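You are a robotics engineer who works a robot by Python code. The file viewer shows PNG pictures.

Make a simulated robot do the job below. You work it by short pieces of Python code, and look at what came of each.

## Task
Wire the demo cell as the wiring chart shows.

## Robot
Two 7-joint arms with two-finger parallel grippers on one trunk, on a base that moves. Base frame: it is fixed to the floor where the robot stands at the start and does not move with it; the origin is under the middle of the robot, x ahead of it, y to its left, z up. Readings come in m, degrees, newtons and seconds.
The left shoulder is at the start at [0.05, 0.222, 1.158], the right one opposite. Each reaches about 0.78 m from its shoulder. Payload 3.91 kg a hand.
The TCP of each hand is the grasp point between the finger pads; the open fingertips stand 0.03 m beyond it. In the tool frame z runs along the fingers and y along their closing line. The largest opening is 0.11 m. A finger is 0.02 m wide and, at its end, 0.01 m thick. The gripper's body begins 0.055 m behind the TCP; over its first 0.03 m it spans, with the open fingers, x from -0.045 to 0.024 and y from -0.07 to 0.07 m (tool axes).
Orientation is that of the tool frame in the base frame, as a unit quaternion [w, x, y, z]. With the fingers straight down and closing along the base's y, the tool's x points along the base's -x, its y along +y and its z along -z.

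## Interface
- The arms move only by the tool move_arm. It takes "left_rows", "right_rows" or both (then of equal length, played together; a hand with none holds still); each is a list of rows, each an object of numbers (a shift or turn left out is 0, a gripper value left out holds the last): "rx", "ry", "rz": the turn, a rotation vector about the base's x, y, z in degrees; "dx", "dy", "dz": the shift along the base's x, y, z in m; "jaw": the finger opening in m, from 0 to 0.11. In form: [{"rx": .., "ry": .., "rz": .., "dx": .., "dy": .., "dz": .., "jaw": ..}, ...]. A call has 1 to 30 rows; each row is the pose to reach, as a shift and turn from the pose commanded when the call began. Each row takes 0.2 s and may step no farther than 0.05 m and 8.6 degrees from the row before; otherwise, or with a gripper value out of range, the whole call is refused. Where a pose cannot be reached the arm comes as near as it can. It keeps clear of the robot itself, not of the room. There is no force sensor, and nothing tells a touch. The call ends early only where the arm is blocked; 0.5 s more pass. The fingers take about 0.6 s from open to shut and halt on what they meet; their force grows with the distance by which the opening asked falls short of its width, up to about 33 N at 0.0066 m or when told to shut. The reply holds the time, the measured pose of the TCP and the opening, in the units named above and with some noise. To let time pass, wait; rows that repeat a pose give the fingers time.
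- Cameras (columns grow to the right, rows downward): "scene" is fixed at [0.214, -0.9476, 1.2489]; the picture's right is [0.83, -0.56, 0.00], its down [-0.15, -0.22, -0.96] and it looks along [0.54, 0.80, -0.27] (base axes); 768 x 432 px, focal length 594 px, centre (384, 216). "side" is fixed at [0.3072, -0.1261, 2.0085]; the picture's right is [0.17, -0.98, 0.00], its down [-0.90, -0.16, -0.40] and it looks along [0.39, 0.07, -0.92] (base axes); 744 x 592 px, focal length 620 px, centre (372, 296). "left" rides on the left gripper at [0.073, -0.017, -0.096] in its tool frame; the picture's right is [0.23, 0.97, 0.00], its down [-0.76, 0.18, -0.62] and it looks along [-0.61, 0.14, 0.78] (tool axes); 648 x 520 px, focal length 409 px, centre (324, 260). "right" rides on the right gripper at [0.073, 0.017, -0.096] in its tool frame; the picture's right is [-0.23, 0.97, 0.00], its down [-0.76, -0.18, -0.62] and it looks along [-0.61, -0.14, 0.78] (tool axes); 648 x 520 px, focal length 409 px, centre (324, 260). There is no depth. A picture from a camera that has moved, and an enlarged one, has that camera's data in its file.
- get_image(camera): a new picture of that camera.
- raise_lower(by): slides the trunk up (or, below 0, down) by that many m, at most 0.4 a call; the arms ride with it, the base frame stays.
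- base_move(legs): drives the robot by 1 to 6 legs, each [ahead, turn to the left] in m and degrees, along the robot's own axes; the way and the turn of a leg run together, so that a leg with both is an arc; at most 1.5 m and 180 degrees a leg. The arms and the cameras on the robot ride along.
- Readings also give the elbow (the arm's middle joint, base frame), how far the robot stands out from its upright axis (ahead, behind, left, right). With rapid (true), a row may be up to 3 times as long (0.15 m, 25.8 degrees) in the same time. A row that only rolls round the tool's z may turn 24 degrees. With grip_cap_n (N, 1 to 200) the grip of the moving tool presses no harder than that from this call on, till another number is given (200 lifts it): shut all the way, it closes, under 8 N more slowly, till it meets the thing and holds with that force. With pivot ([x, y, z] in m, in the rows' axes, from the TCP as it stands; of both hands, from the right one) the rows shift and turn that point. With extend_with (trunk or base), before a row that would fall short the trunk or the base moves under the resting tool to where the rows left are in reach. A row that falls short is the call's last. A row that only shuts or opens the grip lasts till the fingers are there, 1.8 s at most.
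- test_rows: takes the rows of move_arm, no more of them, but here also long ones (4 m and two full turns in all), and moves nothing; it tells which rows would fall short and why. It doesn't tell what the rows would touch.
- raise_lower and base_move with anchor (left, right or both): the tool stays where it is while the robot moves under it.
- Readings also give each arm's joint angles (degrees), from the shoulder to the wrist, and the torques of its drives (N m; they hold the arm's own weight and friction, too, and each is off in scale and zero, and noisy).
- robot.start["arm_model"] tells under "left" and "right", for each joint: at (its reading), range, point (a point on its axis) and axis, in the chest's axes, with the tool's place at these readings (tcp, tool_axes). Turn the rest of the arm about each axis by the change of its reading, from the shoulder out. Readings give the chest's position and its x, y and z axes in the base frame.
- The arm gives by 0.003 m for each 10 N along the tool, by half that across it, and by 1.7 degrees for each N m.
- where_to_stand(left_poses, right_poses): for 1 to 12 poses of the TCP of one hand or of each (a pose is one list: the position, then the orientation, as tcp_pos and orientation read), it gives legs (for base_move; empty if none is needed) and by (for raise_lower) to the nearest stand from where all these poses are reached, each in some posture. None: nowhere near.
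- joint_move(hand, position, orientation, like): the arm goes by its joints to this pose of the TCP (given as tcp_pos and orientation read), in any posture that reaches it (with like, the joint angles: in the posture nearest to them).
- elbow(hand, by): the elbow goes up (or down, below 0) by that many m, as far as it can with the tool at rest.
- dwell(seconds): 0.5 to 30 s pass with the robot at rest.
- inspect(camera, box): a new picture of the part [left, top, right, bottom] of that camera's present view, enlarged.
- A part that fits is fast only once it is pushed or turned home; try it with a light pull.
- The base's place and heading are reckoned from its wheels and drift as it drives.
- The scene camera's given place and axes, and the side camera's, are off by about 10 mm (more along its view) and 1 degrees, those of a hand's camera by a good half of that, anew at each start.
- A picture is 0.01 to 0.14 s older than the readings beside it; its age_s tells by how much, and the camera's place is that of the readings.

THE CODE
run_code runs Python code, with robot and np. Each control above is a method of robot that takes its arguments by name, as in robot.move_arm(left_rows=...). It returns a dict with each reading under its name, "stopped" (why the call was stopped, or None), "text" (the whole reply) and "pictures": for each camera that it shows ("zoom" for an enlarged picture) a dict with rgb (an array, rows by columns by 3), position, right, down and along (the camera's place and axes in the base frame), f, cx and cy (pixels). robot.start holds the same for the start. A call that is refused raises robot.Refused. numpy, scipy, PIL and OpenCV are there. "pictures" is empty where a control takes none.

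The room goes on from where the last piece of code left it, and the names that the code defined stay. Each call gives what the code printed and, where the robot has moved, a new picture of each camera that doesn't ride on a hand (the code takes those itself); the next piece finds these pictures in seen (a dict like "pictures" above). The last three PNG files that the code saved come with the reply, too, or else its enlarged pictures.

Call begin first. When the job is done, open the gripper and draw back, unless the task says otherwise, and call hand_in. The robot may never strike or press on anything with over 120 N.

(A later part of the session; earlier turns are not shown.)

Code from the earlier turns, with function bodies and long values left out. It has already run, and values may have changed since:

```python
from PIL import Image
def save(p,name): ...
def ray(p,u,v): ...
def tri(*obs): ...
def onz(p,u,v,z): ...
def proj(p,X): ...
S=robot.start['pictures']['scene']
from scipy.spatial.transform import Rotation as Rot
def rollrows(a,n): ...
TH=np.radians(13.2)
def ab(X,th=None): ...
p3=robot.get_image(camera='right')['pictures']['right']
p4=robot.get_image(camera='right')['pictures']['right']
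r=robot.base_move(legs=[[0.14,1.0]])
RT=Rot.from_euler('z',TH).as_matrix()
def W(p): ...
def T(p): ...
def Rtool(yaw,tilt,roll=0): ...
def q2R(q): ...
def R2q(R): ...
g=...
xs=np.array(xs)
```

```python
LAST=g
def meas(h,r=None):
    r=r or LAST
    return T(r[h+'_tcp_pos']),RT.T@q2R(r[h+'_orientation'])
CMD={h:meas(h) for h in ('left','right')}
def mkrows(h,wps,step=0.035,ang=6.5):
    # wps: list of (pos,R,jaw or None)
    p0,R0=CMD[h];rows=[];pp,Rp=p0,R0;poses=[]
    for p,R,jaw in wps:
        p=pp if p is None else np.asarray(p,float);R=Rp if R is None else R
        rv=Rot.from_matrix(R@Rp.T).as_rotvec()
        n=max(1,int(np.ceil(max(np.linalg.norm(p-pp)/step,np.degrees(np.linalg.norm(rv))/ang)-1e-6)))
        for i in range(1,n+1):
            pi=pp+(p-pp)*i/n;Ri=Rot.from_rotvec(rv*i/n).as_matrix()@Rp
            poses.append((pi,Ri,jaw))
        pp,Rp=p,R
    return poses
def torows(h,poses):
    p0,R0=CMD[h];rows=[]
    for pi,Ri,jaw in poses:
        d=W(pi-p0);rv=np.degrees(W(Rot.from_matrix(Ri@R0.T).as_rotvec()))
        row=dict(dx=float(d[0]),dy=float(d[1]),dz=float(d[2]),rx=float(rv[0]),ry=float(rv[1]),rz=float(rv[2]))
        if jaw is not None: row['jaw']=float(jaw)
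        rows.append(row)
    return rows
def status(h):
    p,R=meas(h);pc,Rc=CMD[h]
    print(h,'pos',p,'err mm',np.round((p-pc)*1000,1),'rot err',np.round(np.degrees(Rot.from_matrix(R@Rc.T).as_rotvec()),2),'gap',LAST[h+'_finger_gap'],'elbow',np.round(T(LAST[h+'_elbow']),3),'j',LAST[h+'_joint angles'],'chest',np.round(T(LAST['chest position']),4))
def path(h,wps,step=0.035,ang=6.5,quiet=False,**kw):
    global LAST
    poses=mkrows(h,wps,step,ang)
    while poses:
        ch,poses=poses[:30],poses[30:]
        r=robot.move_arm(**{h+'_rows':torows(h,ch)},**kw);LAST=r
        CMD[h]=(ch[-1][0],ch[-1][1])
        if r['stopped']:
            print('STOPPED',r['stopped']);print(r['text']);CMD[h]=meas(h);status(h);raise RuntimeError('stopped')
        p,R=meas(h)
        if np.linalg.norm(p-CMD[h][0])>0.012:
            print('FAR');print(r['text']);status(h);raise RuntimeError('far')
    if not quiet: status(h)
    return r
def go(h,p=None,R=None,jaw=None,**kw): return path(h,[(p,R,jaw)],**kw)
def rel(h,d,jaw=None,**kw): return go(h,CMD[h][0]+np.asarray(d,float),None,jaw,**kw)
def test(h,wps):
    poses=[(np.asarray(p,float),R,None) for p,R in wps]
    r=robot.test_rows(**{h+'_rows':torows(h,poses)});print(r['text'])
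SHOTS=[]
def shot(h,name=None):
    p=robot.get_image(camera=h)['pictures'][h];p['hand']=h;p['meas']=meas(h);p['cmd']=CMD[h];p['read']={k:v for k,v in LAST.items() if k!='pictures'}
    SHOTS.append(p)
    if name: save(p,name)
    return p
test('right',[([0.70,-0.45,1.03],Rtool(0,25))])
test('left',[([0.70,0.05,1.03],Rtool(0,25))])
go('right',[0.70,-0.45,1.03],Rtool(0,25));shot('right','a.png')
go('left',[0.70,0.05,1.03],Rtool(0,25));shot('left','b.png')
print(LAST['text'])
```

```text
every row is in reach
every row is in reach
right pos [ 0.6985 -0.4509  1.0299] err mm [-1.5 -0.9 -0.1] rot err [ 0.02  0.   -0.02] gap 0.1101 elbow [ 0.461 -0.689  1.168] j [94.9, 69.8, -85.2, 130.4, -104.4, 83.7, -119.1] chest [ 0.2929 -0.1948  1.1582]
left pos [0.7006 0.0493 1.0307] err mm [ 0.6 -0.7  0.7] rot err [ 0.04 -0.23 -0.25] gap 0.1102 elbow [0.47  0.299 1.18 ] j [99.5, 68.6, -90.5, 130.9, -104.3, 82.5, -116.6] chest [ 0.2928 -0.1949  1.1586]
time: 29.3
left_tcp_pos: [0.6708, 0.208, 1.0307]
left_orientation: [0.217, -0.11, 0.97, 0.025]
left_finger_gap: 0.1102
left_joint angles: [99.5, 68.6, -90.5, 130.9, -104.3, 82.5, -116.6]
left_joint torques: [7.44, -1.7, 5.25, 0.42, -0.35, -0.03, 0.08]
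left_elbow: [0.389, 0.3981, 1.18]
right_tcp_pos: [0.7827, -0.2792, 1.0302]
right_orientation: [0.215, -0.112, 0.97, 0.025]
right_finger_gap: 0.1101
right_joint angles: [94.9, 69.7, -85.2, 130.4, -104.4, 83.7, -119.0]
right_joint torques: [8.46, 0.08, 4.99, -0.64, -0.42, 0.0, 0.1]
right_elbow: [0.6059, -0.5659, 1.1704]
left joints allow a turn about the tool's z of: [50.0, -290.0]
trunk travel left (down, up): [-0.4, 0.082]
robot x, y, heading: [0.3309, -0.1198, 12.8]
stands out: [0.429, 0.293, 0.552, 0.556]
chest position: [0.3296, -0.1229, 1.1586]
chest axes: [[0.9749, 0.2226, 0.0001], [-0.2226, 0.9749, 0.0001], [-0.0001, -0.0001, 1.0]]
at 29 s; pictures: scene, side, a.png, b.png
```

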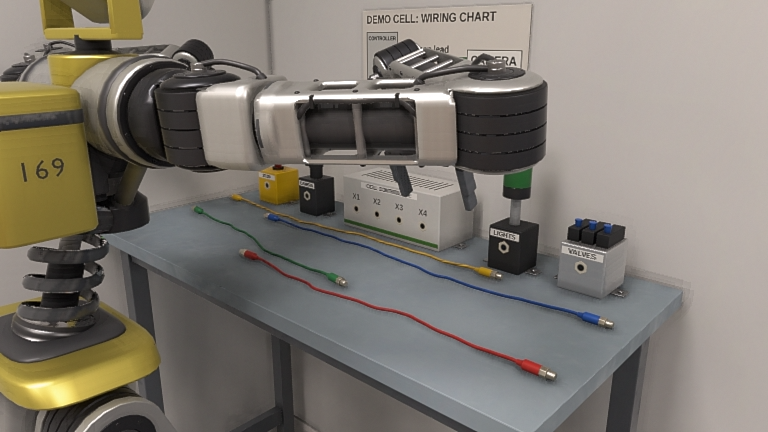

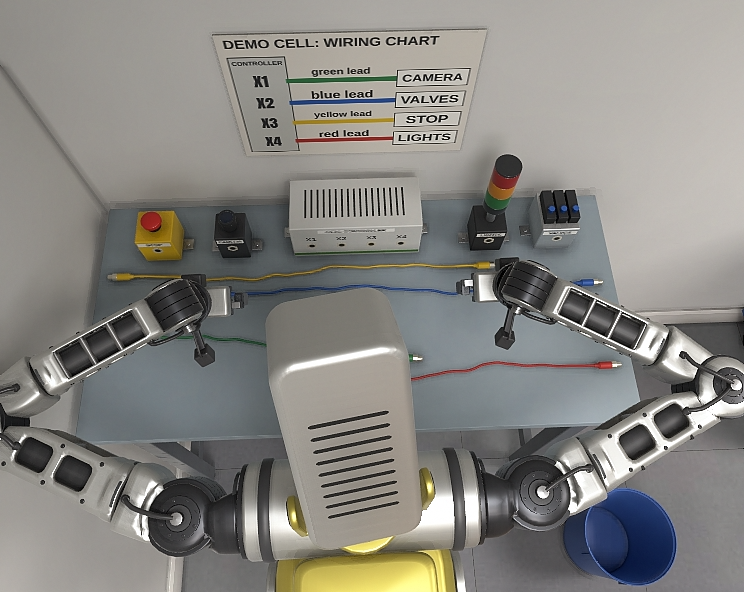

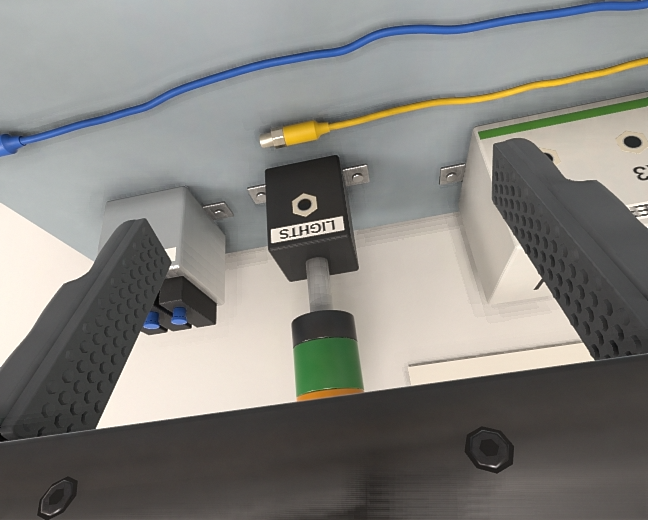

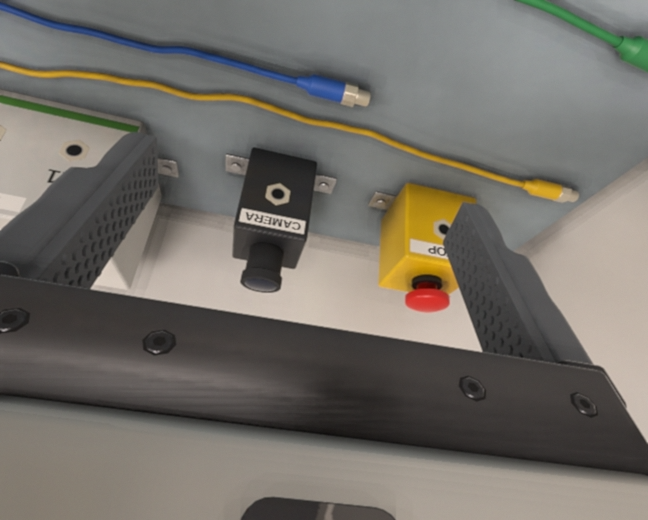

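```python
def rebase():
    for h in ('left','right'): CMD[h]=meas(h)
LAST=robot.base_move(legs=[[-0.11,0],[0,-25],[0.125,0],[0,25]])
print(LAST['text']);rebase();status('left');status('right')
SHOTS=[]
shot('right','a.png');shot('left','b.png');
```

```text
time: 34.1
left_tcp_pos: [0.686, 0.1603, 1.0309]
left_orientation: [0.216, -0.112, 0.97, 0.025]
left_finger_gap: 0.1102
left_joint angles: [99.4, 68.5, -90.4, 130.9, -104.3, 82.6, -116.4]
left_joint torques: [7.72, -0.98, 5.24, 0.24, -0.25, -0.04, -0.05]
left_elbow: [0.4072, 0.3493, 1.1757]
right_tcp_pos: [0.7993, -0.3238, 1.0317]
right_orientation: [0.215, -0.112, 0.97, 0.023]
right_finger_gap: 0.1101
right_joint angles: [94.8, 69.5, -85.1, 130.4, -104.4, 83.9, -118.9]
right_joint torques: [8.65, 0.19, 5.15, -0.26, -0.42, -0.1, 0.02]
right_elbow: [0.6253, -0.6105, 1.1717]
trunk travel left (down, up): [-0.401, 0.082]
robot x, y, heading: [0.3463, -0.1674, 13.0]
stands out: [0.429, 0.293, 0.552, 0.555]
chest position: [0.3455, -0.1701, 1.1582]
chest axes: [[0.9742, 0.2258, 0.0], [-0.2258, 0.9742, -0.0002], [-0.0001, 0.0002, 1.0]]
left pos [ 0.7045 -0.0006  1.0309] err mm [0. 0. 0.] rot err [0. 0. 0.] gap 0.1102 elbow [0.476 0.247 1.176] j [99.4, 68.5, -90.4, 130.9, -104.3, 82.6, -116.4] chest [ 0.2975 -0.2445  1.1582]
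right pos [ 0.7042 -0.4978  1.0317] err mm [0. 0. 0.] rot err [0. 0. 0.] gap 0.1101 elbow [ 0.469 -0.737  1.172] j [94.8, 69.5, -85.1, 130.4, -104.4, 83.9, -118.9] chest [ 0.2975 -0.2445  1.1582]
at 34 s; pictures: scene, side, a.png, b.png
```

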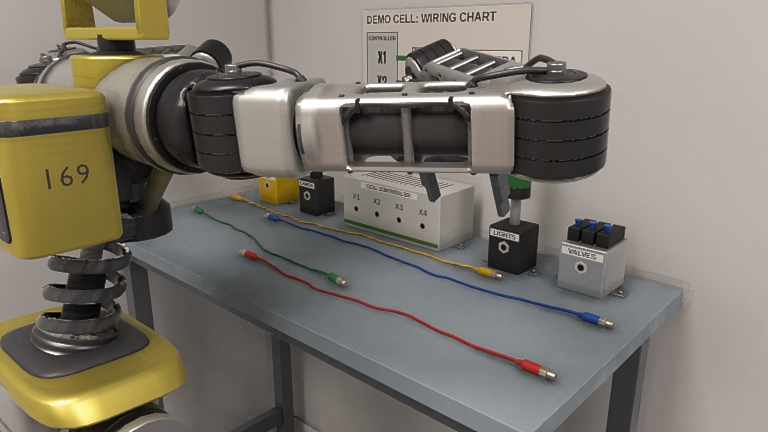

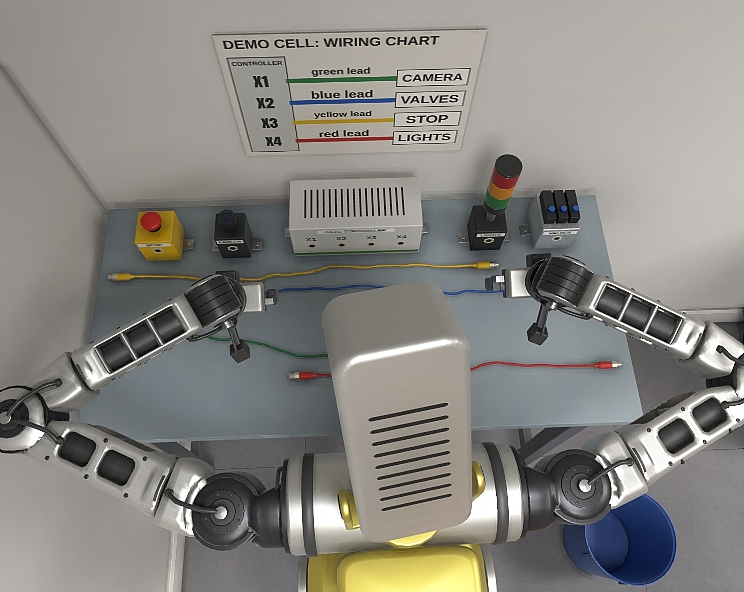

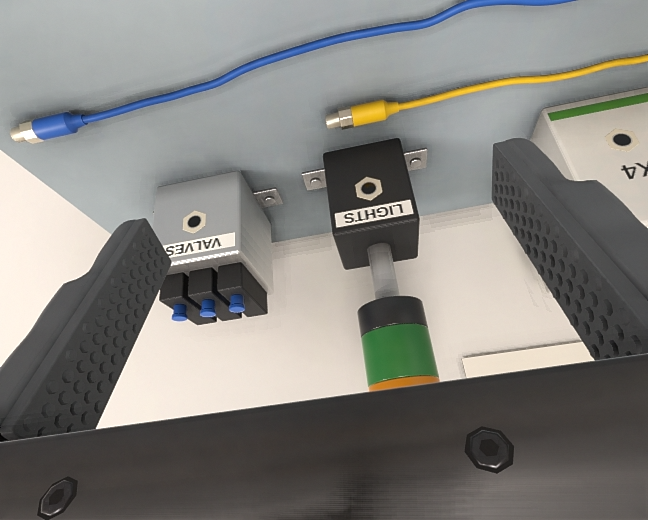

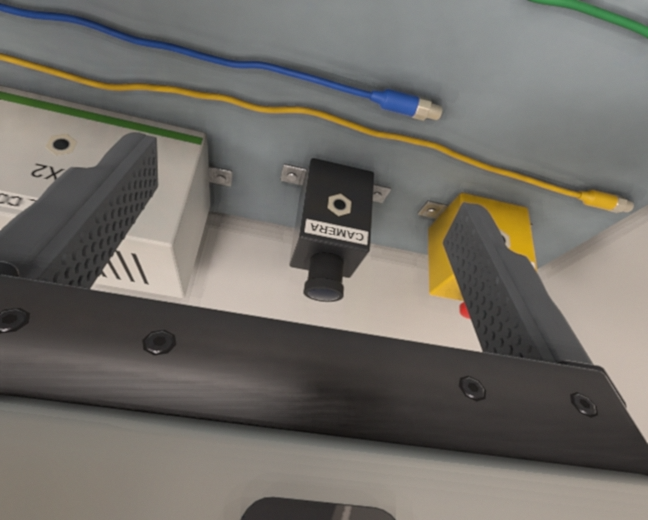

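```python
PL=[([0.72,0.12,1.00],10,25),([0.74,0.18,0.97],0,30),([0.72,0.05,0.98],35,30),([0.70,0.12,1.05],-20,15),([0.75,0.045,0.97],0,30),([0.70,-0.06,1.0],25,35),([0.74,-0.12,0.97],0,30),([0.70,-0.10,1.02],-25,20),([0.73,-0.22,0.98],0,30),([0.68,-0.2,1.06],30,10)]
for p,y,t in PL:
    go('left',p,Rtool(y,t));shot('left')
def montage(ps,name,cols=4,sc=0.6):
    ims=[np.array(Image.fromarray(p['rgb'] if isinstance(p,dict) else p).resize((int(648*sc),int(520*sc)))) for p in ps]
    while len(ims)%cols: ims.append(np.zeros_like(ims[0]))
    Image.fromarray(np.vstack([np.hstack(ims[i:i+cols]) for i in range(0,len(ims),cols)])).save(name)
montage(SHOTS[2:],'a.png')
```

```text
left pos [0.7195 0.1195 1.0012] err mm [-0.5 -0.5  1.2] rot err [-0.18  0.25  0.03] gap 0.1102 elbow [0.404 0.269 1.162] j [93.8, 83.3, -91.0, 121.8, -107.0, 75.9, -129.2] chest [ 0.2977 -0.2448  1.1582]
left pos [0.7408 0.1804 0.97  ] err mm [0.8 0.4 0. ] rot err [ 0.1  -0.35  0.03] gap 0.1102 elbow [0.373 0.277 1.156] j [88.4, 89.3, -93.2, 112.1, -105.3, 58.1, -152.7] chest [ 0.2975 -0.2448  1.1582]
left pos [0.7188 0.0497 0.9782] err mm [-1.2 -0.3 -1.8] rot err [ 0.22 -0.15 -0.14] gap 0.1102 elbow [0.49  0.238 1.162] j [89.5, 65.7, -94.3, 127.8, -123.0, 90.6, -82.0] chest [ 0.2976 -0.2444  1.1653]
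left pos [0.7    0.1196 1.0489] err mm [ 0.  -0.4 -1.1] rot err [-0.21 -0.27 -0.16] gap 0.1102 elbow [0.405 0.271 1.173] j [97.1, 83.1, -84.0, 114.5, -86.9, 86.6, -168.2] chest [ 0.2975 -0.2445  1.1652]
left pos [0.7483 0.0445 0.97  ] err mm [-1.7 -0.5  0. ] rot err [-0.2  -0.09 -0.05] gap 0.1102 elbow [0.456 0.255 1.158] j [86.1, 72.7, -92.6, 123.0, -119.2, 67.0, -123.3] chest [ 0.299  -0.2432  1.1664]
left pos [ 0.6989 -0.0571  0.9987] err mm [-1.1  2.9 -1.3] rot err [ 0.07 -0.35  0.13] gap 0.1102 elbow [0.567 0.181 1.166] j [88.5, 47.4, -91.9, 134.3, -125.9, 101.3, -70.8] chest [ 0.2984 -0.2448  1.1702]
left pos [ 0.7379 -0.1191  0.9682] err mm [-2.1  0.9 -1.8] rot err [ 0.1   0.13 -0.22] gap 0.1102 elbow [0.581 0.166 1.155] j [86.1, 42.3, -93.2, 123.6, -125.4, 83.0, -95.9] chest [ 0.2983 -0.2449  1.1702]
left pos [ 0.6997 -0.0991  1.0198] err mm [-0.3  0.9 -0.2] rot err [-0.28 -0.07 -0.02] gap 0.1102 elbow [0.544 0.2   1.18 ] j [93.0, 52.6, -87.0, 126.9, -100.6, 80.0, -129.5] chest [ 0.2983 -0.2448  1.1702]
left pos [ 0.7294 -0.2192  0.9783] err mm [-0.6  0.8 -1.7] rot err [-0.13  0.26 -0.16] gap 0.1102 elbow [0.63  0.071 1.162] j [89.7, 22.0, -93.8, 115.0, -121.8, 88.5, -85.5] chest [ 0.2974 -0.2447  1.1642]
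left pos [ 0.6802 -0.1984  1.0599] err mm [ 0.2  1.6 -0.1] rot err [ 0.23 -0.21  0.3 ] gap 0.1102 elbow [0.627 0.07  1.216] j [100.7, 22.2, -85.1, 110.4, -86.5, 99.8, -61.7] chest [ 0.2976 -0.2446  1.1635]
at 49 s; pictures: scene, side, a.png
```

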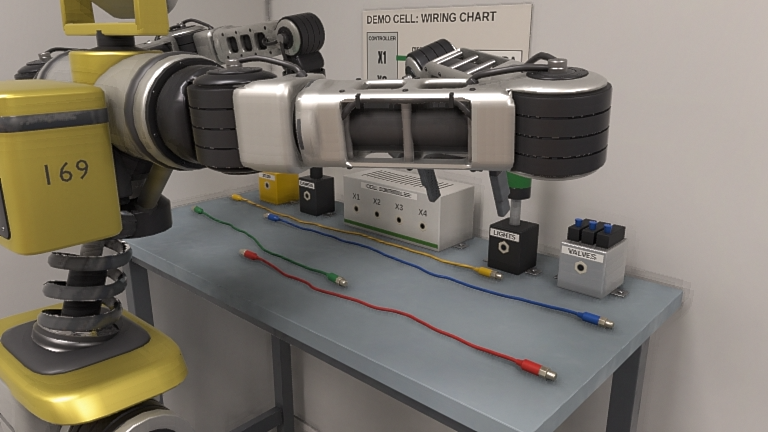

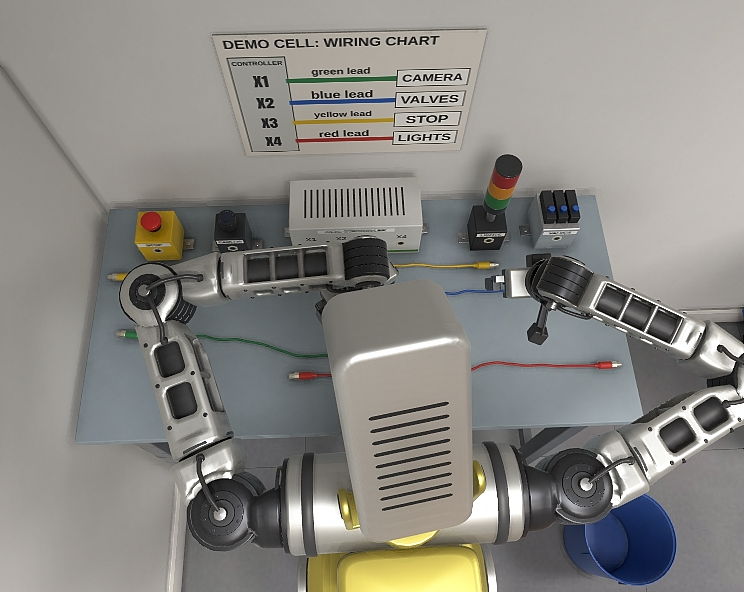

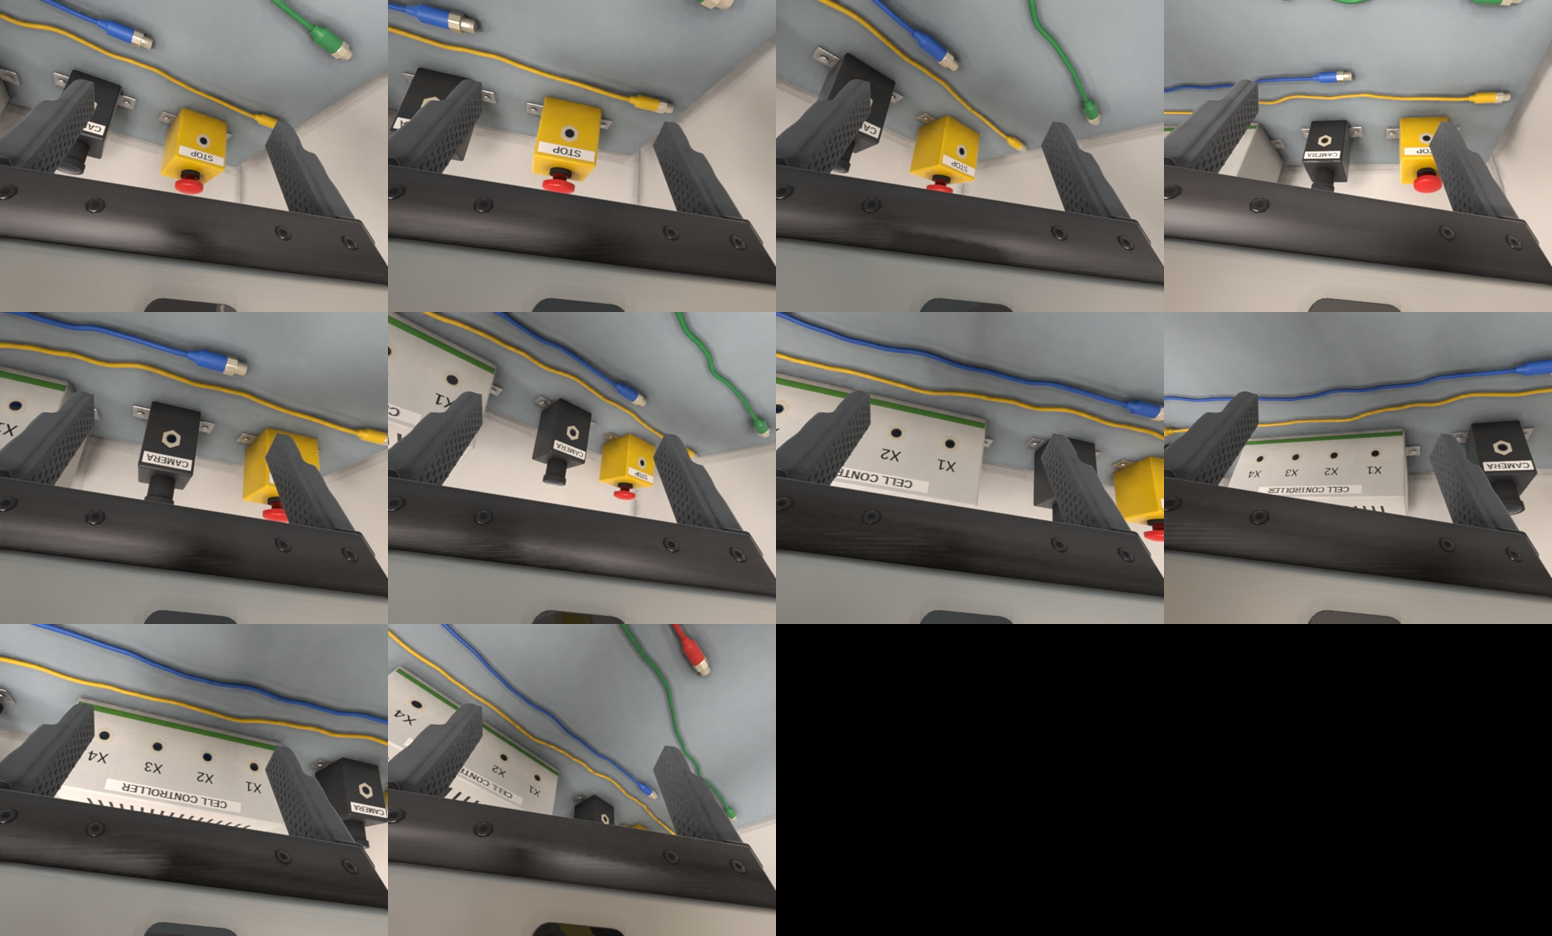

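```python
go('left',[0.66,0.08,1.06],Rtool(10,25))
PR=[([0.72,-0.58,1.00],-10,25),([0.75,-0.61,0.97],0,30),([0.71,-0.48,0.98],-35,30),([0.69,-0.58,1.05],20,15),([0.75,-0.47,0.97],0,30),([0.70,-0.36,1.0],-25,35),([0.74,-0.30,0.97],0,30),([0.70,-0.33,1.02],25,20),([0.73,-0.20,0.98],0,30),([0.74,-0.14,0.98],5,30),([0.68,-0.22,1.06],-30,15)]
for p,y,t in PR:
    go('right',p,Rtool(y,t));shot('right')
go('right',[0.66,-0.52,1.06],Rtool(-10,25));shot('right')
montage(SHOTS[12:],'a.png')
```

```text
left pos [0.6592 0.0816 1.0597] err mm [-0.8  1.6 -0.3] rot err [-0.   -0.09 -0.29] gap 0.1102 elbow [0.386 0.273 1.172] j [98.0, 86.3, -81.5, 135.5, -99.2, 88.2, -121.5] chest [ 0.2975 -0.2447  1.164 ]
right pos [ 0.7213 -0.582   0.9998] err mm [ 1.3 -2.  -0.2] rot err [ 0.14  0.01 -0.12] gap 0.1101 elbow [ 0.425 -0.755  1.16 ] j [88.0, 79.1, -86.2, 123.6, -109.7, 77.4, -123.5] chest [ 0.2975 -0.2445  1.164 ]
right pos [ 0.7508 -0.6102  0.968 ] err mm [ 0.8 -0.2 -2. ] rot err [-0.17  0.02  0.31] gap 0.1101 elbow [ 0.409 -0.759  1.158] j [83.0, 81.8, -88.5, 116.7, -112.2, 61.6, -139.9] chest [ 0.2976 -0.2446  1.164 ]
right pos [ 0.7102 -0.4803  0.9796] err mm [ 0.2 -0.3 -0.4] rot err [ 0.04 -0.26 -0.12] gap 0.1101 elbow [ 0.536 -0.699  1.146] j [82.8, 54.4, -87.9, 129.0, -124.4, 99.3, -72.8] chest [ 0.2967 -0.2452  1.1699]
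right pos [ 0.6894 -0.579   1.0502] err mm [-0.6  1.   0.2] rot err [0.4  0.02 0.28] gap 0.1101 elbow [ 0.412 -0.76   1.171] j [90.3, 81.4, -77.2, 119.5, -87.8, 86.9, -161.9] chest [ 0.2969 -0.245   1.1699]
right pos [ 0.7498 -0.4705  0.9697] err mm [-0.2 -0.5 -0.3] rot err [ 0.07 -0.12  0.26] gap 0.1101 elbow [ 0.505 -0.719  1.144] j [81.5, 61.0, -87.8, 124.2, -123.8, 75.0, -112.9] chest [ 0.2978 -0.2457  1.1679]
right pos [ 0.6985 -0.3618  0.9995] err mm [-1.5 -1.8 -0.5] rot err [ 0.06 -0.26  0.29] gap 0.1101 elbow [ 0.612 -0.607  1.158] j [87.2, 31.0, -90.9, 127.4, -124.6, 106.9, -63.5] chest [ 0.297  -0.2456  1.1704]
right pos [ 0.7407 -0.3001  0.9697] err mm [ 0.7 -0.1 -0.3] rot err [ 0.25 -0.    0.06] gap 0.1101 elbow [ 0.621 -0.583  1.158] j [88.5, 27.4, -95.7, 116.1, -124.2, 84.7, -88.4] chest [ 0.2969 -0.2453  1.1704]
right pos [ 0.6988 -0.3298  1.0186] err mm [-1.2  0.2 -1.4] rot err [-0.01 -0.    0.21] gap 0.1101 elbow [ 0.587 -0.64   1.188] j [94.7, 39.5, -89.2, 123.2, -102.1, 80.7, -120.3] chest [ 0.297  -0.2454  1.1704]
right pos [ 0.7313 -0.2008  0.981 ] err mm [ 1.3 -0.8  1. ] rot err [0.12 0.12 0.14] gap 0.1101 elbow [ 0.645 -0.488  1.17 ] j [90.4, 7.8, -95.1, 103.7, -120.6, 88.4, -82.6] chest [ 0.2969 -0.2457  1.1704]
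right pos [ 0.7403 -0.1416  0.9804] err mm [ 0.3 -1.6  0.4] rot err [-0.1   0.19  0.  ] gap 0.1101 elbow [ 0.646 -0.437  1.169] j [90.2, -2.3, -94.9, 91.3, -119.8, 85.1, -88.9] chest [ 0.297  -0.2455  1.1704]
right pos [ 0.68   -0.2202  1.0596] err mm [-0.  -0.2 -0.4] rot err [ 0.09 -0.02  0.22] gap 0.1101 elbow [ 0.639 -0.484  1.231] j [101.6, 7.0, -87.6, 100.9, -90.6, 99.7, -57.3] chest [ 0.2986 -0.2448  1.1708]
right pos [ 0.662  -0.5205  1.059 ] err mm [ 2.  -0.5 -1. ] rot err [ 0.07 -0.2  -0.01] gap 0.1101 elbow [ 0.433 -0.752  1.187] j [101.5, 76.2, -85.9, 138.2, -100.6, 90.0, -108.8] chest [ 0.2977 -0.2447  1.1664]
at 69 s; pictures: scene, side, a.png
```

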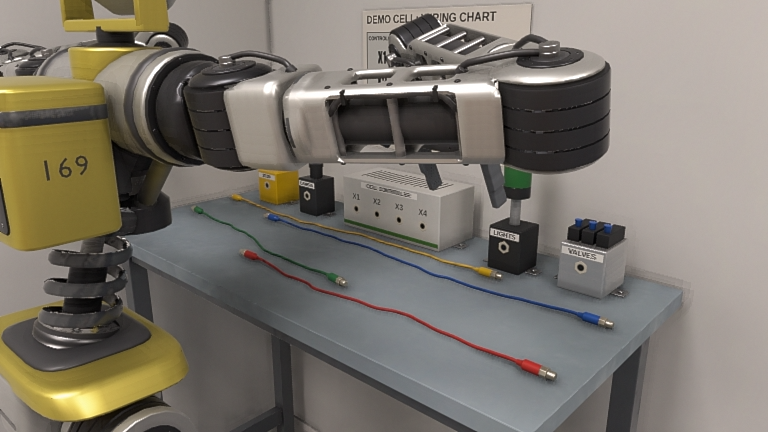

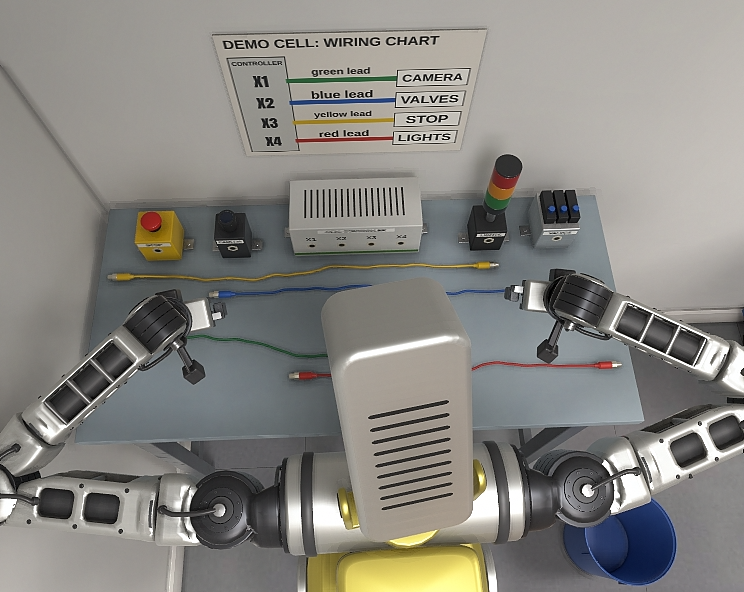

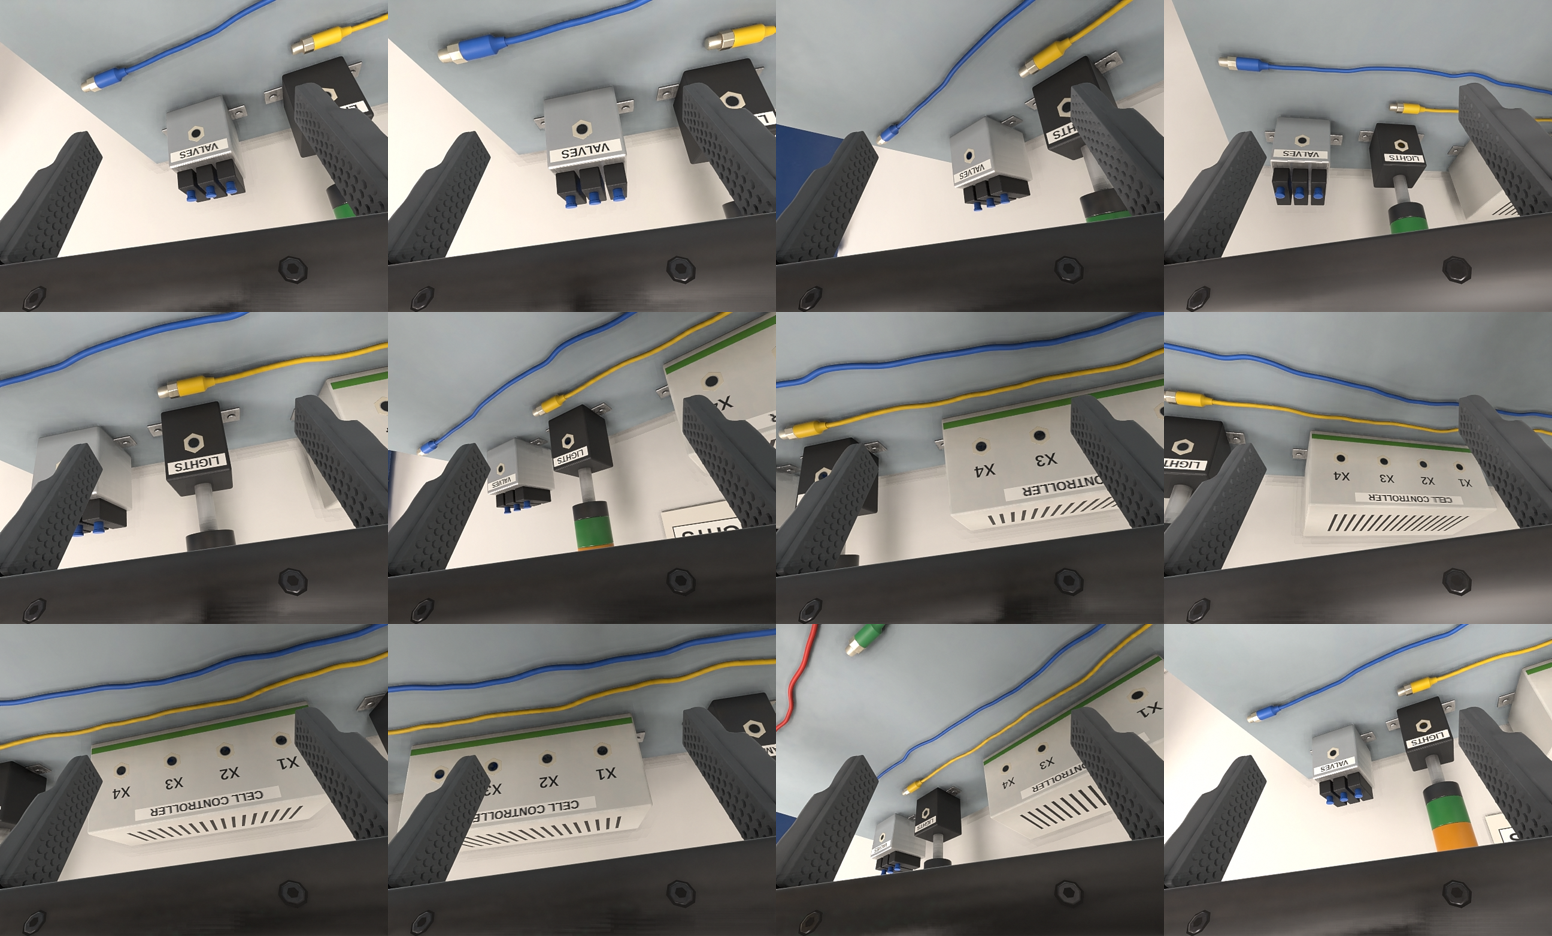

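```python
import cv2
SOCK0={'STOP':0.196,'CAM':0.049,'X1':-0.106,'X2':-0.166,'X3':-0.225,'X4':-0.283,'LIGHTS':-0.46,'VALVES':-0.602}
SOCK={k:np.array([0.853,b,0.922]) for k,b in SOCK0.items()}
def blobs(rgb,rmin=2.0,rmax=20):
    g=cv2.cvtColor(rgb,cv2.COLOR_RGB2GRAY);out=[]
    for th in (70,):
        n,lab,st,ce=cv2.connectedComponentsWithStats((g<th).astype(np.uint8),connectivity=4)
        for i in range(1,n):
            A=st[i,4]
            if A<np.pi*rmin**2 or A>np.pi*rmax**2: continue
            x,y,w,h=st[i,:4]
            if x<4 or y<4 or x+w>g.shape[1]-4 or y+h>g.shape[0]-4: continue
            sub=g[y-4:y+h+4,x-4:x+w+4].astype(float);m=(lab[y-4:y+h+4,x-4:x+w+4]==i).astype(np.uint8)
            ys,xs=np.nonzero(m);C=np.cov(np.stack([xs,ys]));ev=np.linalg.eigvalsh(C)
            fill=A/(4*np.pi*np.sqrt(max(ev[0]*ev[1],1e-6)))
            if fill<0.93 or ev[0]/ev[1]<0.15: continue
            d1=cv2.dilate(m,np.ones((3,3),np.uint8));d2=cv2.dilate(d1,np.ones((3,3),np.uint8))
            ring=sub[(d2>0)&(d1==0)]
            lo=np.percentile(sub[m>0],30);hi=np.median(ring)
            if hi-lo<55 or lo>45: continue
            hi2=lo+(hi-lo)*0.8;lo2=lo+(hi-lo)*0.25
            w_=np.clip((hi2-sub)/(hi2-lo2),0,1)*(d1>0)
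            yy,xx=np.mgrid[:sub.shape[0],:sub.shape[1]]
            out.append((x-4+(w_*xx).sum()/w_.sum()+0.5,y-4+(w_*yy).sum()/w_.sum()+0.5,2*np.sqrt(ev[1]),2*np.sqrt(ev[0])))
    return np.array(out).reshape(-1,4)
ims=[];OBS=[]
for i,p in enumerate(SHOTS):
    B=blobs(p['rgb']);im=p['rgb'].copy()
    for k,X in SOCK.items():
        uv=proj(p,W(X))
        if (W(X)-p['position'])@p['along']<0.05: continue
        cv2.drawMarker(im,(int(uv[0]),int(uv[1])),(255,0,0),cv2.MARKER_CROSS,10,2)
        if len(B):
            d=np.linalg.norm(B[:,:2]-uv,axis=1);j=d.argmin()
            if d[j]<22:
                OBS.append((i,k,B[j,0],B[j,1],B[j,2]));cv2.circle(im,(int(B[j,0]),int(B[j,1])),14,(0,255,0),2)
    ims.append(im)
montage(ims,'a.png',cols=6,sc=0.45);print(len(OBS))
```

```text
6
at 69 s; pictures: a.png
```

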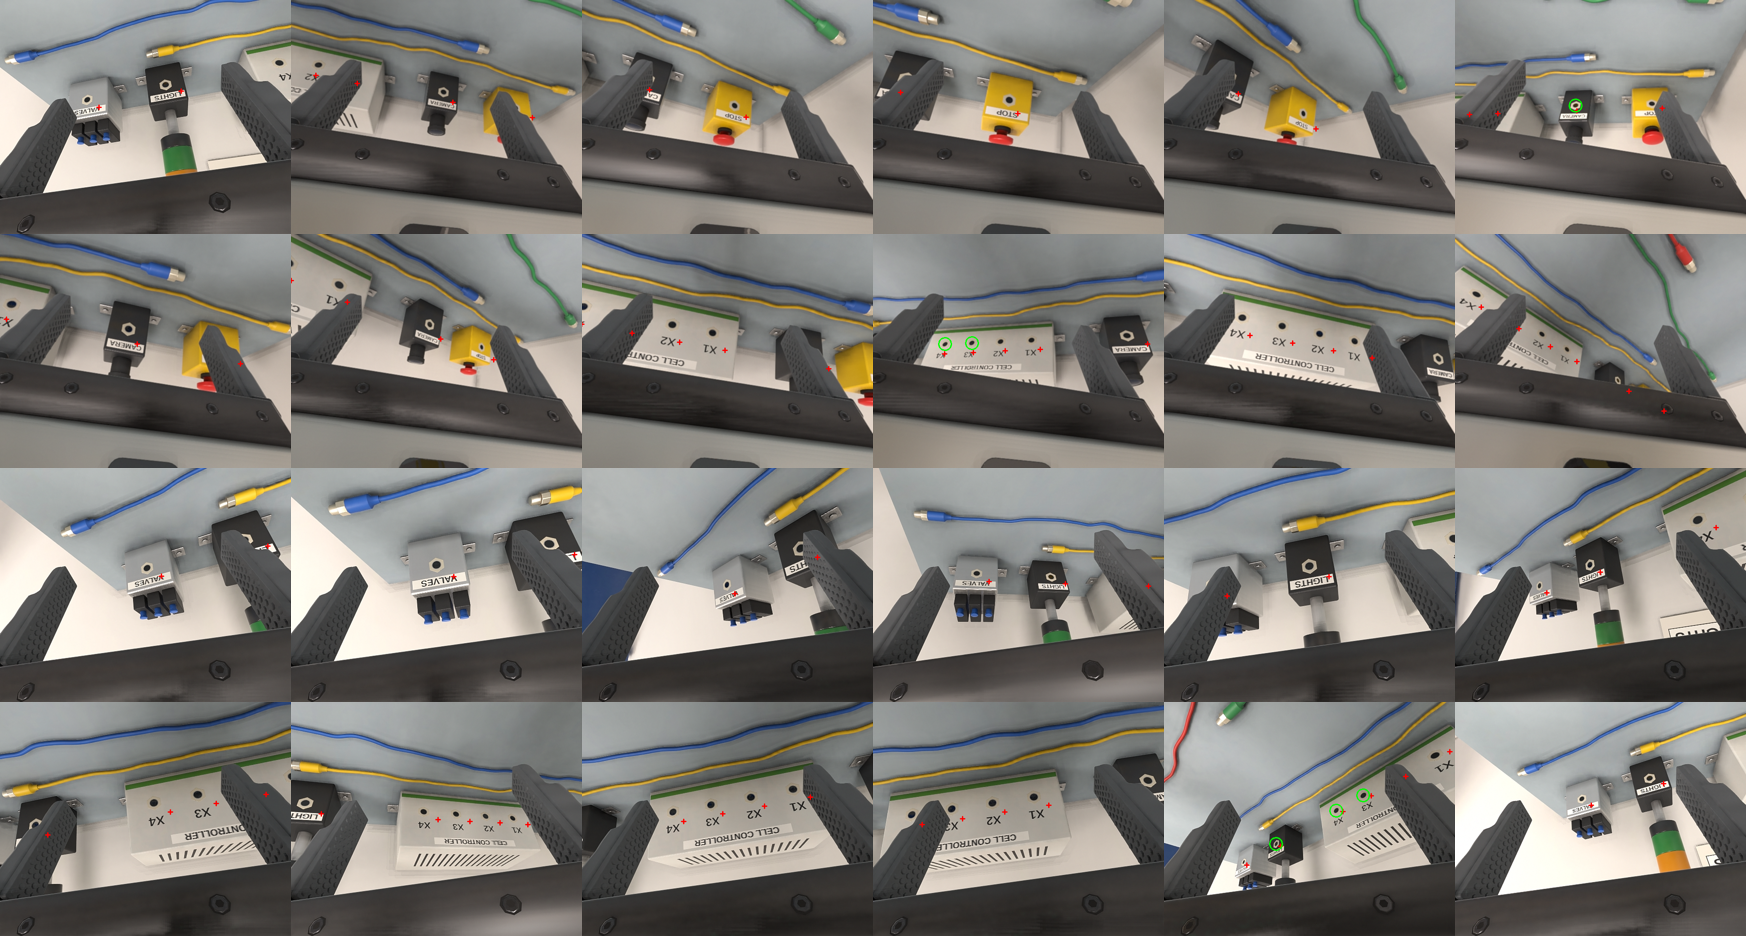

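```python
v,e=tri((SHOTS[0],194,221),(SHOTS[13],322,215));print(T(v),e)
s,e=tri((SHOTS[3],302,222),(SHOTS[2],338,233),(SHOTS[4],308,252));print(T(s),e)
for k,b in SOCK0.items():
    f_=(b+0.602)/(0.798);SOCK[k]=T(v)+(T(s)-T(v))*f_
def detect(shots,thr=18,draw=None):
    ims=[];OBS=[]
    for i,p in enumerate(shots):
        B=blobs(p['rgb']);im=p['rgb'].copy()
        for k,X in SOCK.items():
            uv=proj(p,W(X))
            if (W(X)-p['position'])@p['along']<0.05: continue
            cv2.drawMarker(im,(int(uv[0]),int(uv[1])),(255,0,0),cv2.MARKER_CROSS,10,2)
            if len(B):
                d=np.linalg.norm(B[:,:2]-uv,axis=1);j=d.argmin()
                if d[j]<thr:
                    OBS.append((i,k,B[j,0],B[j,1],B[j,2]));cv2.circle(im,(int(B[j,0]),int(B[j,1])),14,(0,255,0),2)
        ims.append(im)
    if draw: montage(ims,draw,cols=6,sc=0.45)
    return OBS
OBS=detect(SHOTS,draw='a.png');print(len(OBS))
# camera in tool frame as given
for p in SHOTS[:6]+SHOTS[12:16]:
    pm,Rm=p['meas'];Rc=RT.T@np.stack([p['right'],p['down'],p['along']],1)
    print(p['hand'],Rm.T@(T(p['position'])-pm),(Rm.T@Rc).T.ravel())
```

```text
[ 0.8497 -0.623   0.9025] [0.0004, 0.0004]
[0.8792 0.1829 0.891 ] [0.0005, 0.001, 0.0006]
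64
right [ 0.0723  0.0158 -0.0957] [-0.2277  0.9737 -0.0027 -0.7625 -0.1801 -0.6213 -0.6055 -0.1394  0.7836]
left [ 0.0728 -0.0167 -0.0943] [ 0.2273  0.9738 -0.0007 -0.7623  0.1774 -0.6224 -0.6061  0.142   0.7825]
left [ 0.0724 -0.0178 -0.0954] [ 0.227   0.9739  0.0017 -0.7604  0.1781 -0.6246 -0.6086  0.1405  0.7809]
left [ 0.0728 -0.0175 -0.0962] [ 0.2255  0.9742 -0.0002 -0.7623  0.1763 -0.6228 -0.6067  0.1406  0.7824]
left [ 0.072  -0.0175 -0.0958] [ 0.2264  0.974  -0.001  -0.7624  0.1766 -0.6225 -0.6062  0.1417  0.7826]
left [ 0.0721 -0.0173 -0.0969] [ 0.2289  0.9735 -0.001  -0.7616  0.1783 -0.6231 -0.6063  0.1434  0.7822]
right [ 0.073   0.0159 -0.0953] [-0.2264  0.9741 -0.002  -0.7621 -0.1783 -0.6225 -0.6067 -0.1394  0.7827]
right [ 0.0726  0.0169 -0.0976] [-0.2262  0.9742 -0.0016 -0.7618 -0.1778 -0.6229 -0.6069 -0.1396  0.7823]
right [ 0.0737  0.0168 -0.0945] [-0.2245  0.9744  0.0006 -0.7622 -0.1752 -0.6232 -0.6073 -0.1403  0.7821]
right [ 0.0742  0.0167 -0.0974] [-0.2284  0.9736 -0.0006 -0.7616 -0.179  -0.6229 -0.6065 -0.1418  0.7824]
at 69 s; pictures: a.png
```

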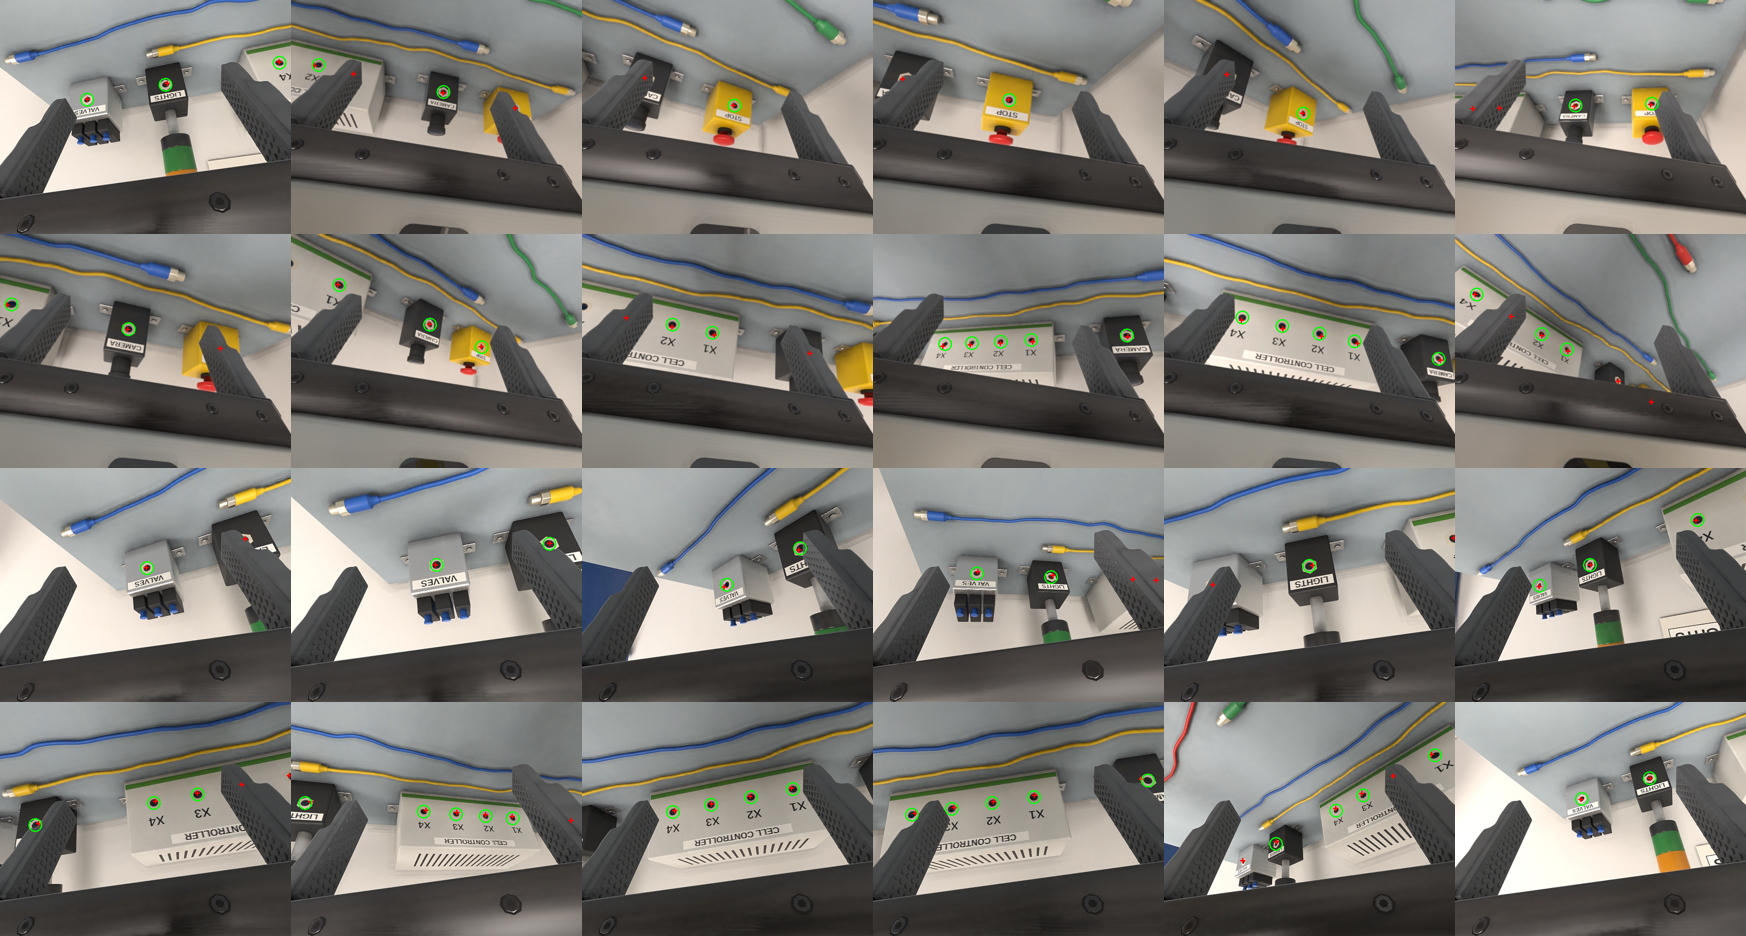

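```python
from scipy.optimize import least_squares
def campose(p): return T(p['position']),RT.T@np.stack([p['right'],p['down'],p['along']],1)
NOM={}
for h in ('left','right'):
    ts=[];Rs=[];tc=[];Rcs=[]
    for p in SHOTS:
        if p['hand']!=h: continue
        c,Rc=campose(p);pm,Rm=p['meas'];ts.append(Rm.T@(c-pm));Rs.append(Rm.T@Rc)
        pm,Rm=p['cmd'];tc.append(Rm.T@(c-pm));Rcs.append(Rm.T@Rc)
    Rn=Rot.from_matrix(Rs).mean();NOM[h]=(np.mean(ts,0),Rn.as_matrix())
    print(h,'meas',np.mean(ts,0),np.std(ts,0),np.degrees((Rot.from_matrix(Rs)*Rn.inv()).as_rotvec()).std(0))
    print(h,'cmd',np.mean(tc,0),np.std(tc,0),np.degrees((Rot.from_matrix(Rcs)*Rn.inv()).as_rotvec()).std(0))
NAMES=list(SOCK0)
def pr(c,Rc,X,f=409.,cx=324.,cy=260.):
    d=(np.asarray(X)-c)@Rc;return np.stack([cx+f*d[...,0]/d[...,2],cy+f*d[...,1]/d[...,2]],-1)
def ba(mode,OBS,sp=0.0005,sr=0.1,fitf=False):
    n=len(SHOTS)
    def base(p):
        if mode=='cam': return campose(p)
        pm,Rm=p[mode];t,R=NOM[p['hand']];return pm+Rm@t,Rm@R
    Bs=[base(p) for p in SHOTS]
    def unpack(x): return {'left':x[:6],'right':x[6:12]},x[12:36].reshape(8,3),x[36:36+6*n].reshape(n,6),x[-4:]
    def res(x):
        cc,X,dp,ex=unpack(x);r=[];cams=[]
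        for i,p in enumerate(SHOTS):
            c,Rc=Bs[i];k=cc[p['hand']]
            cams.append((c+Rc@k[:3]+dp[i,:3],Rot.from_rotvec(dp[i,3:]).as_matrix()@Rc@Rot.from_rotvec(k[3:]).as_matrix()))
        for i,k,u,v,rad in OBS:
            j=0 if SHOTS[i]['hand']=='left' else 1
            uv=pr(*cams[i],X[NAMES.index(k)],f=409*(1+ex[j]));q=(uv-[324,260])/409;uv=uv+q*409*(q@q)*ex[2+j]
            r+=list((uv-[u,v])/0.3)
        r+=list((dp[:,:3]/sp).ravel())+list((dp[:,3:]/np.radians(sr)).ravel())
        for k in cc.values(): r+=list(k[:3]/0.005)+list(k[3:]/np.radians(0.6))
        r+=list(ex/(0.05 if fitf else 1e-5))
        return np.array(r)
    x0=np.zeros(40+6*n);x0[12:36]=np.array([SOCK[k] for k in NAMES]).ravel()
    s=least_squares(res,x0,loss='soft_l1',f_scale=2,x_scale=1e-3)
    cc,X,dp,ex=unpack(s.x);r=s.fun[:2*len(OBS)].reshape(-1,2)*0.3
    sd=np.sqrt(np.diag(np.linalg.inv(s.jac.T@s.jac)))
    print(mode,'cost',s.cost,'rms px',np.sqrt((r**2).mean()),'max',np.abs(r).max(),'dp mm',dp[:,:3].std(0)*1e3,np.degrees(dp[:,3:].std(0)),'ex',ex)
    for h,k in cc.items(): print(h,k[:3]*1e3,np.degrees(k[3:]))
    print('sd',sd[:3]*1e3,np.degrees(sd[3:6]),sd[12:15]*1e3)
    print(X)
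    return cc,X,dp,r
o1=ba('cam',OBS);o2=ba('cmd',OBS);o3=ba('cam',OBS,fitf=True)
```

```text
left meas [ 0.0723 -0.0174 -0.0957] [0.0005 0.0006 0.0007] [0.0884 0.0588 0.0609]
left cmd [ 0.0731 -0.0167 -0.0953] [0.0008 0.0007 0.0009] [0.1096 0.1942 0.1507]
right meas [ 0.0732  0.017  -0.0958] [0.0006 0.0007 0.001 ] [0.0819 0.0814 0.0869]
right cmd [ 0.0731  0.0163 -0.0953] [0.0011 0.001  0.0009] [0.1098 0.1244 0.1341]
cam cost 24.986373779719422 rms px 0.08496284493096132 max 0.34403221137341694 dp mm [0.2195 0.2307 0.275 ] [0.0392 0.0477 0.048 ] ex [-0.  0. -0.  0.]
left [ 6.2919  4.0447 -7.6364] [-0.0857 -0.5792  0.0221]
right [ 2.1048 -2.5844 11.0562] [0.1774 0.0448 0.1011]
sd [0.9165 1.6744 0.8551] [0.1775 0.1208 0.0912] [1.0683 0.827  1.6793]
[[ 0.8785  0.1885  0.8948]
 [ 0.8748  0.0387  0.8948]
 [ 0.8707 -0.1213  0.8948]
 [ 0.8694 -0.1812  0.8947]
 [ 0.8679 -0.2412  0.8947]
 [ 0.8665 -0.3012  0.8947]
 [ 0.8617 -0.4811  0.895 ]
 [ 0.8586 -0.6211  0.895 ]]
cmd cost 40.26064288224059 rms px 0.10054743998367947 max 0.3691570444212857 dp mm [0.2747 0.3243 0.3283] [0.0596 0.0663 0.0727] ex [-0.  0. -0. -0.]
left [ 7.5966  1.5986 -6.6354] [-0.4522 -0.5637 -0.2601]
right [ 2.025  -3.3704 12.9375] [-0.0156  0.2626  0.0841]
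sd [0.9493 1.7032 0.8845] [0.182  0.1264 0.0951] [1.1155 0.8568 1.7035]
[[ 0.8783  0.1898  0.8941]
 [ 0.8758  0.0398  0.894 ]
 [ 0.873  -0.1204  0.8937]
 [ 0.8715 -0.1806  0.8939]
 [ 0.8699 -0.2408  0.894 ]
 [ 0.8684 -0.3009  0.8942]
 [ 0.8631 -0.4807  0.895 ]
 [ 0.8598 -0.6202  0.8952]]
cam cost 22.753354641128084 rms px 0.08131564482962615 max 0.21245369480482168 dp mm [0.207  0.2431 0.2443] [0.0378 0.0471 0.0483] ex [-0.0031  0.0106 -0.0019  0.0056]
left [ 6.5221  3.0522 -6.0664] [-0.0975 -0.5893  0.0317]
right [ 2.0087 -3.4957  8.0499] [0.1959 0.063  0.1096]
sd [0.9627 1.8262 2.5824] [0.179  0.1222 0.0917] [1.0865 0.8792 1.9331]
[[ 0.8785  0.1886  0.8938]
 [ 0.8748  0.0387  0.8937]
 [ 0.8708 -0.1212  0.8936]
 [ 0.8693 -0.1811  0.8936]
 [ 0.8677 -0.2411  0.8937]
 [ 0.8664 -0.3011  0.8936]
 [ 0.8615 -0.4809  0.8939]
 [ 0.8587 -0.621   0.8937]]
at 69 s; pictures: none, as the robot has not moved
```

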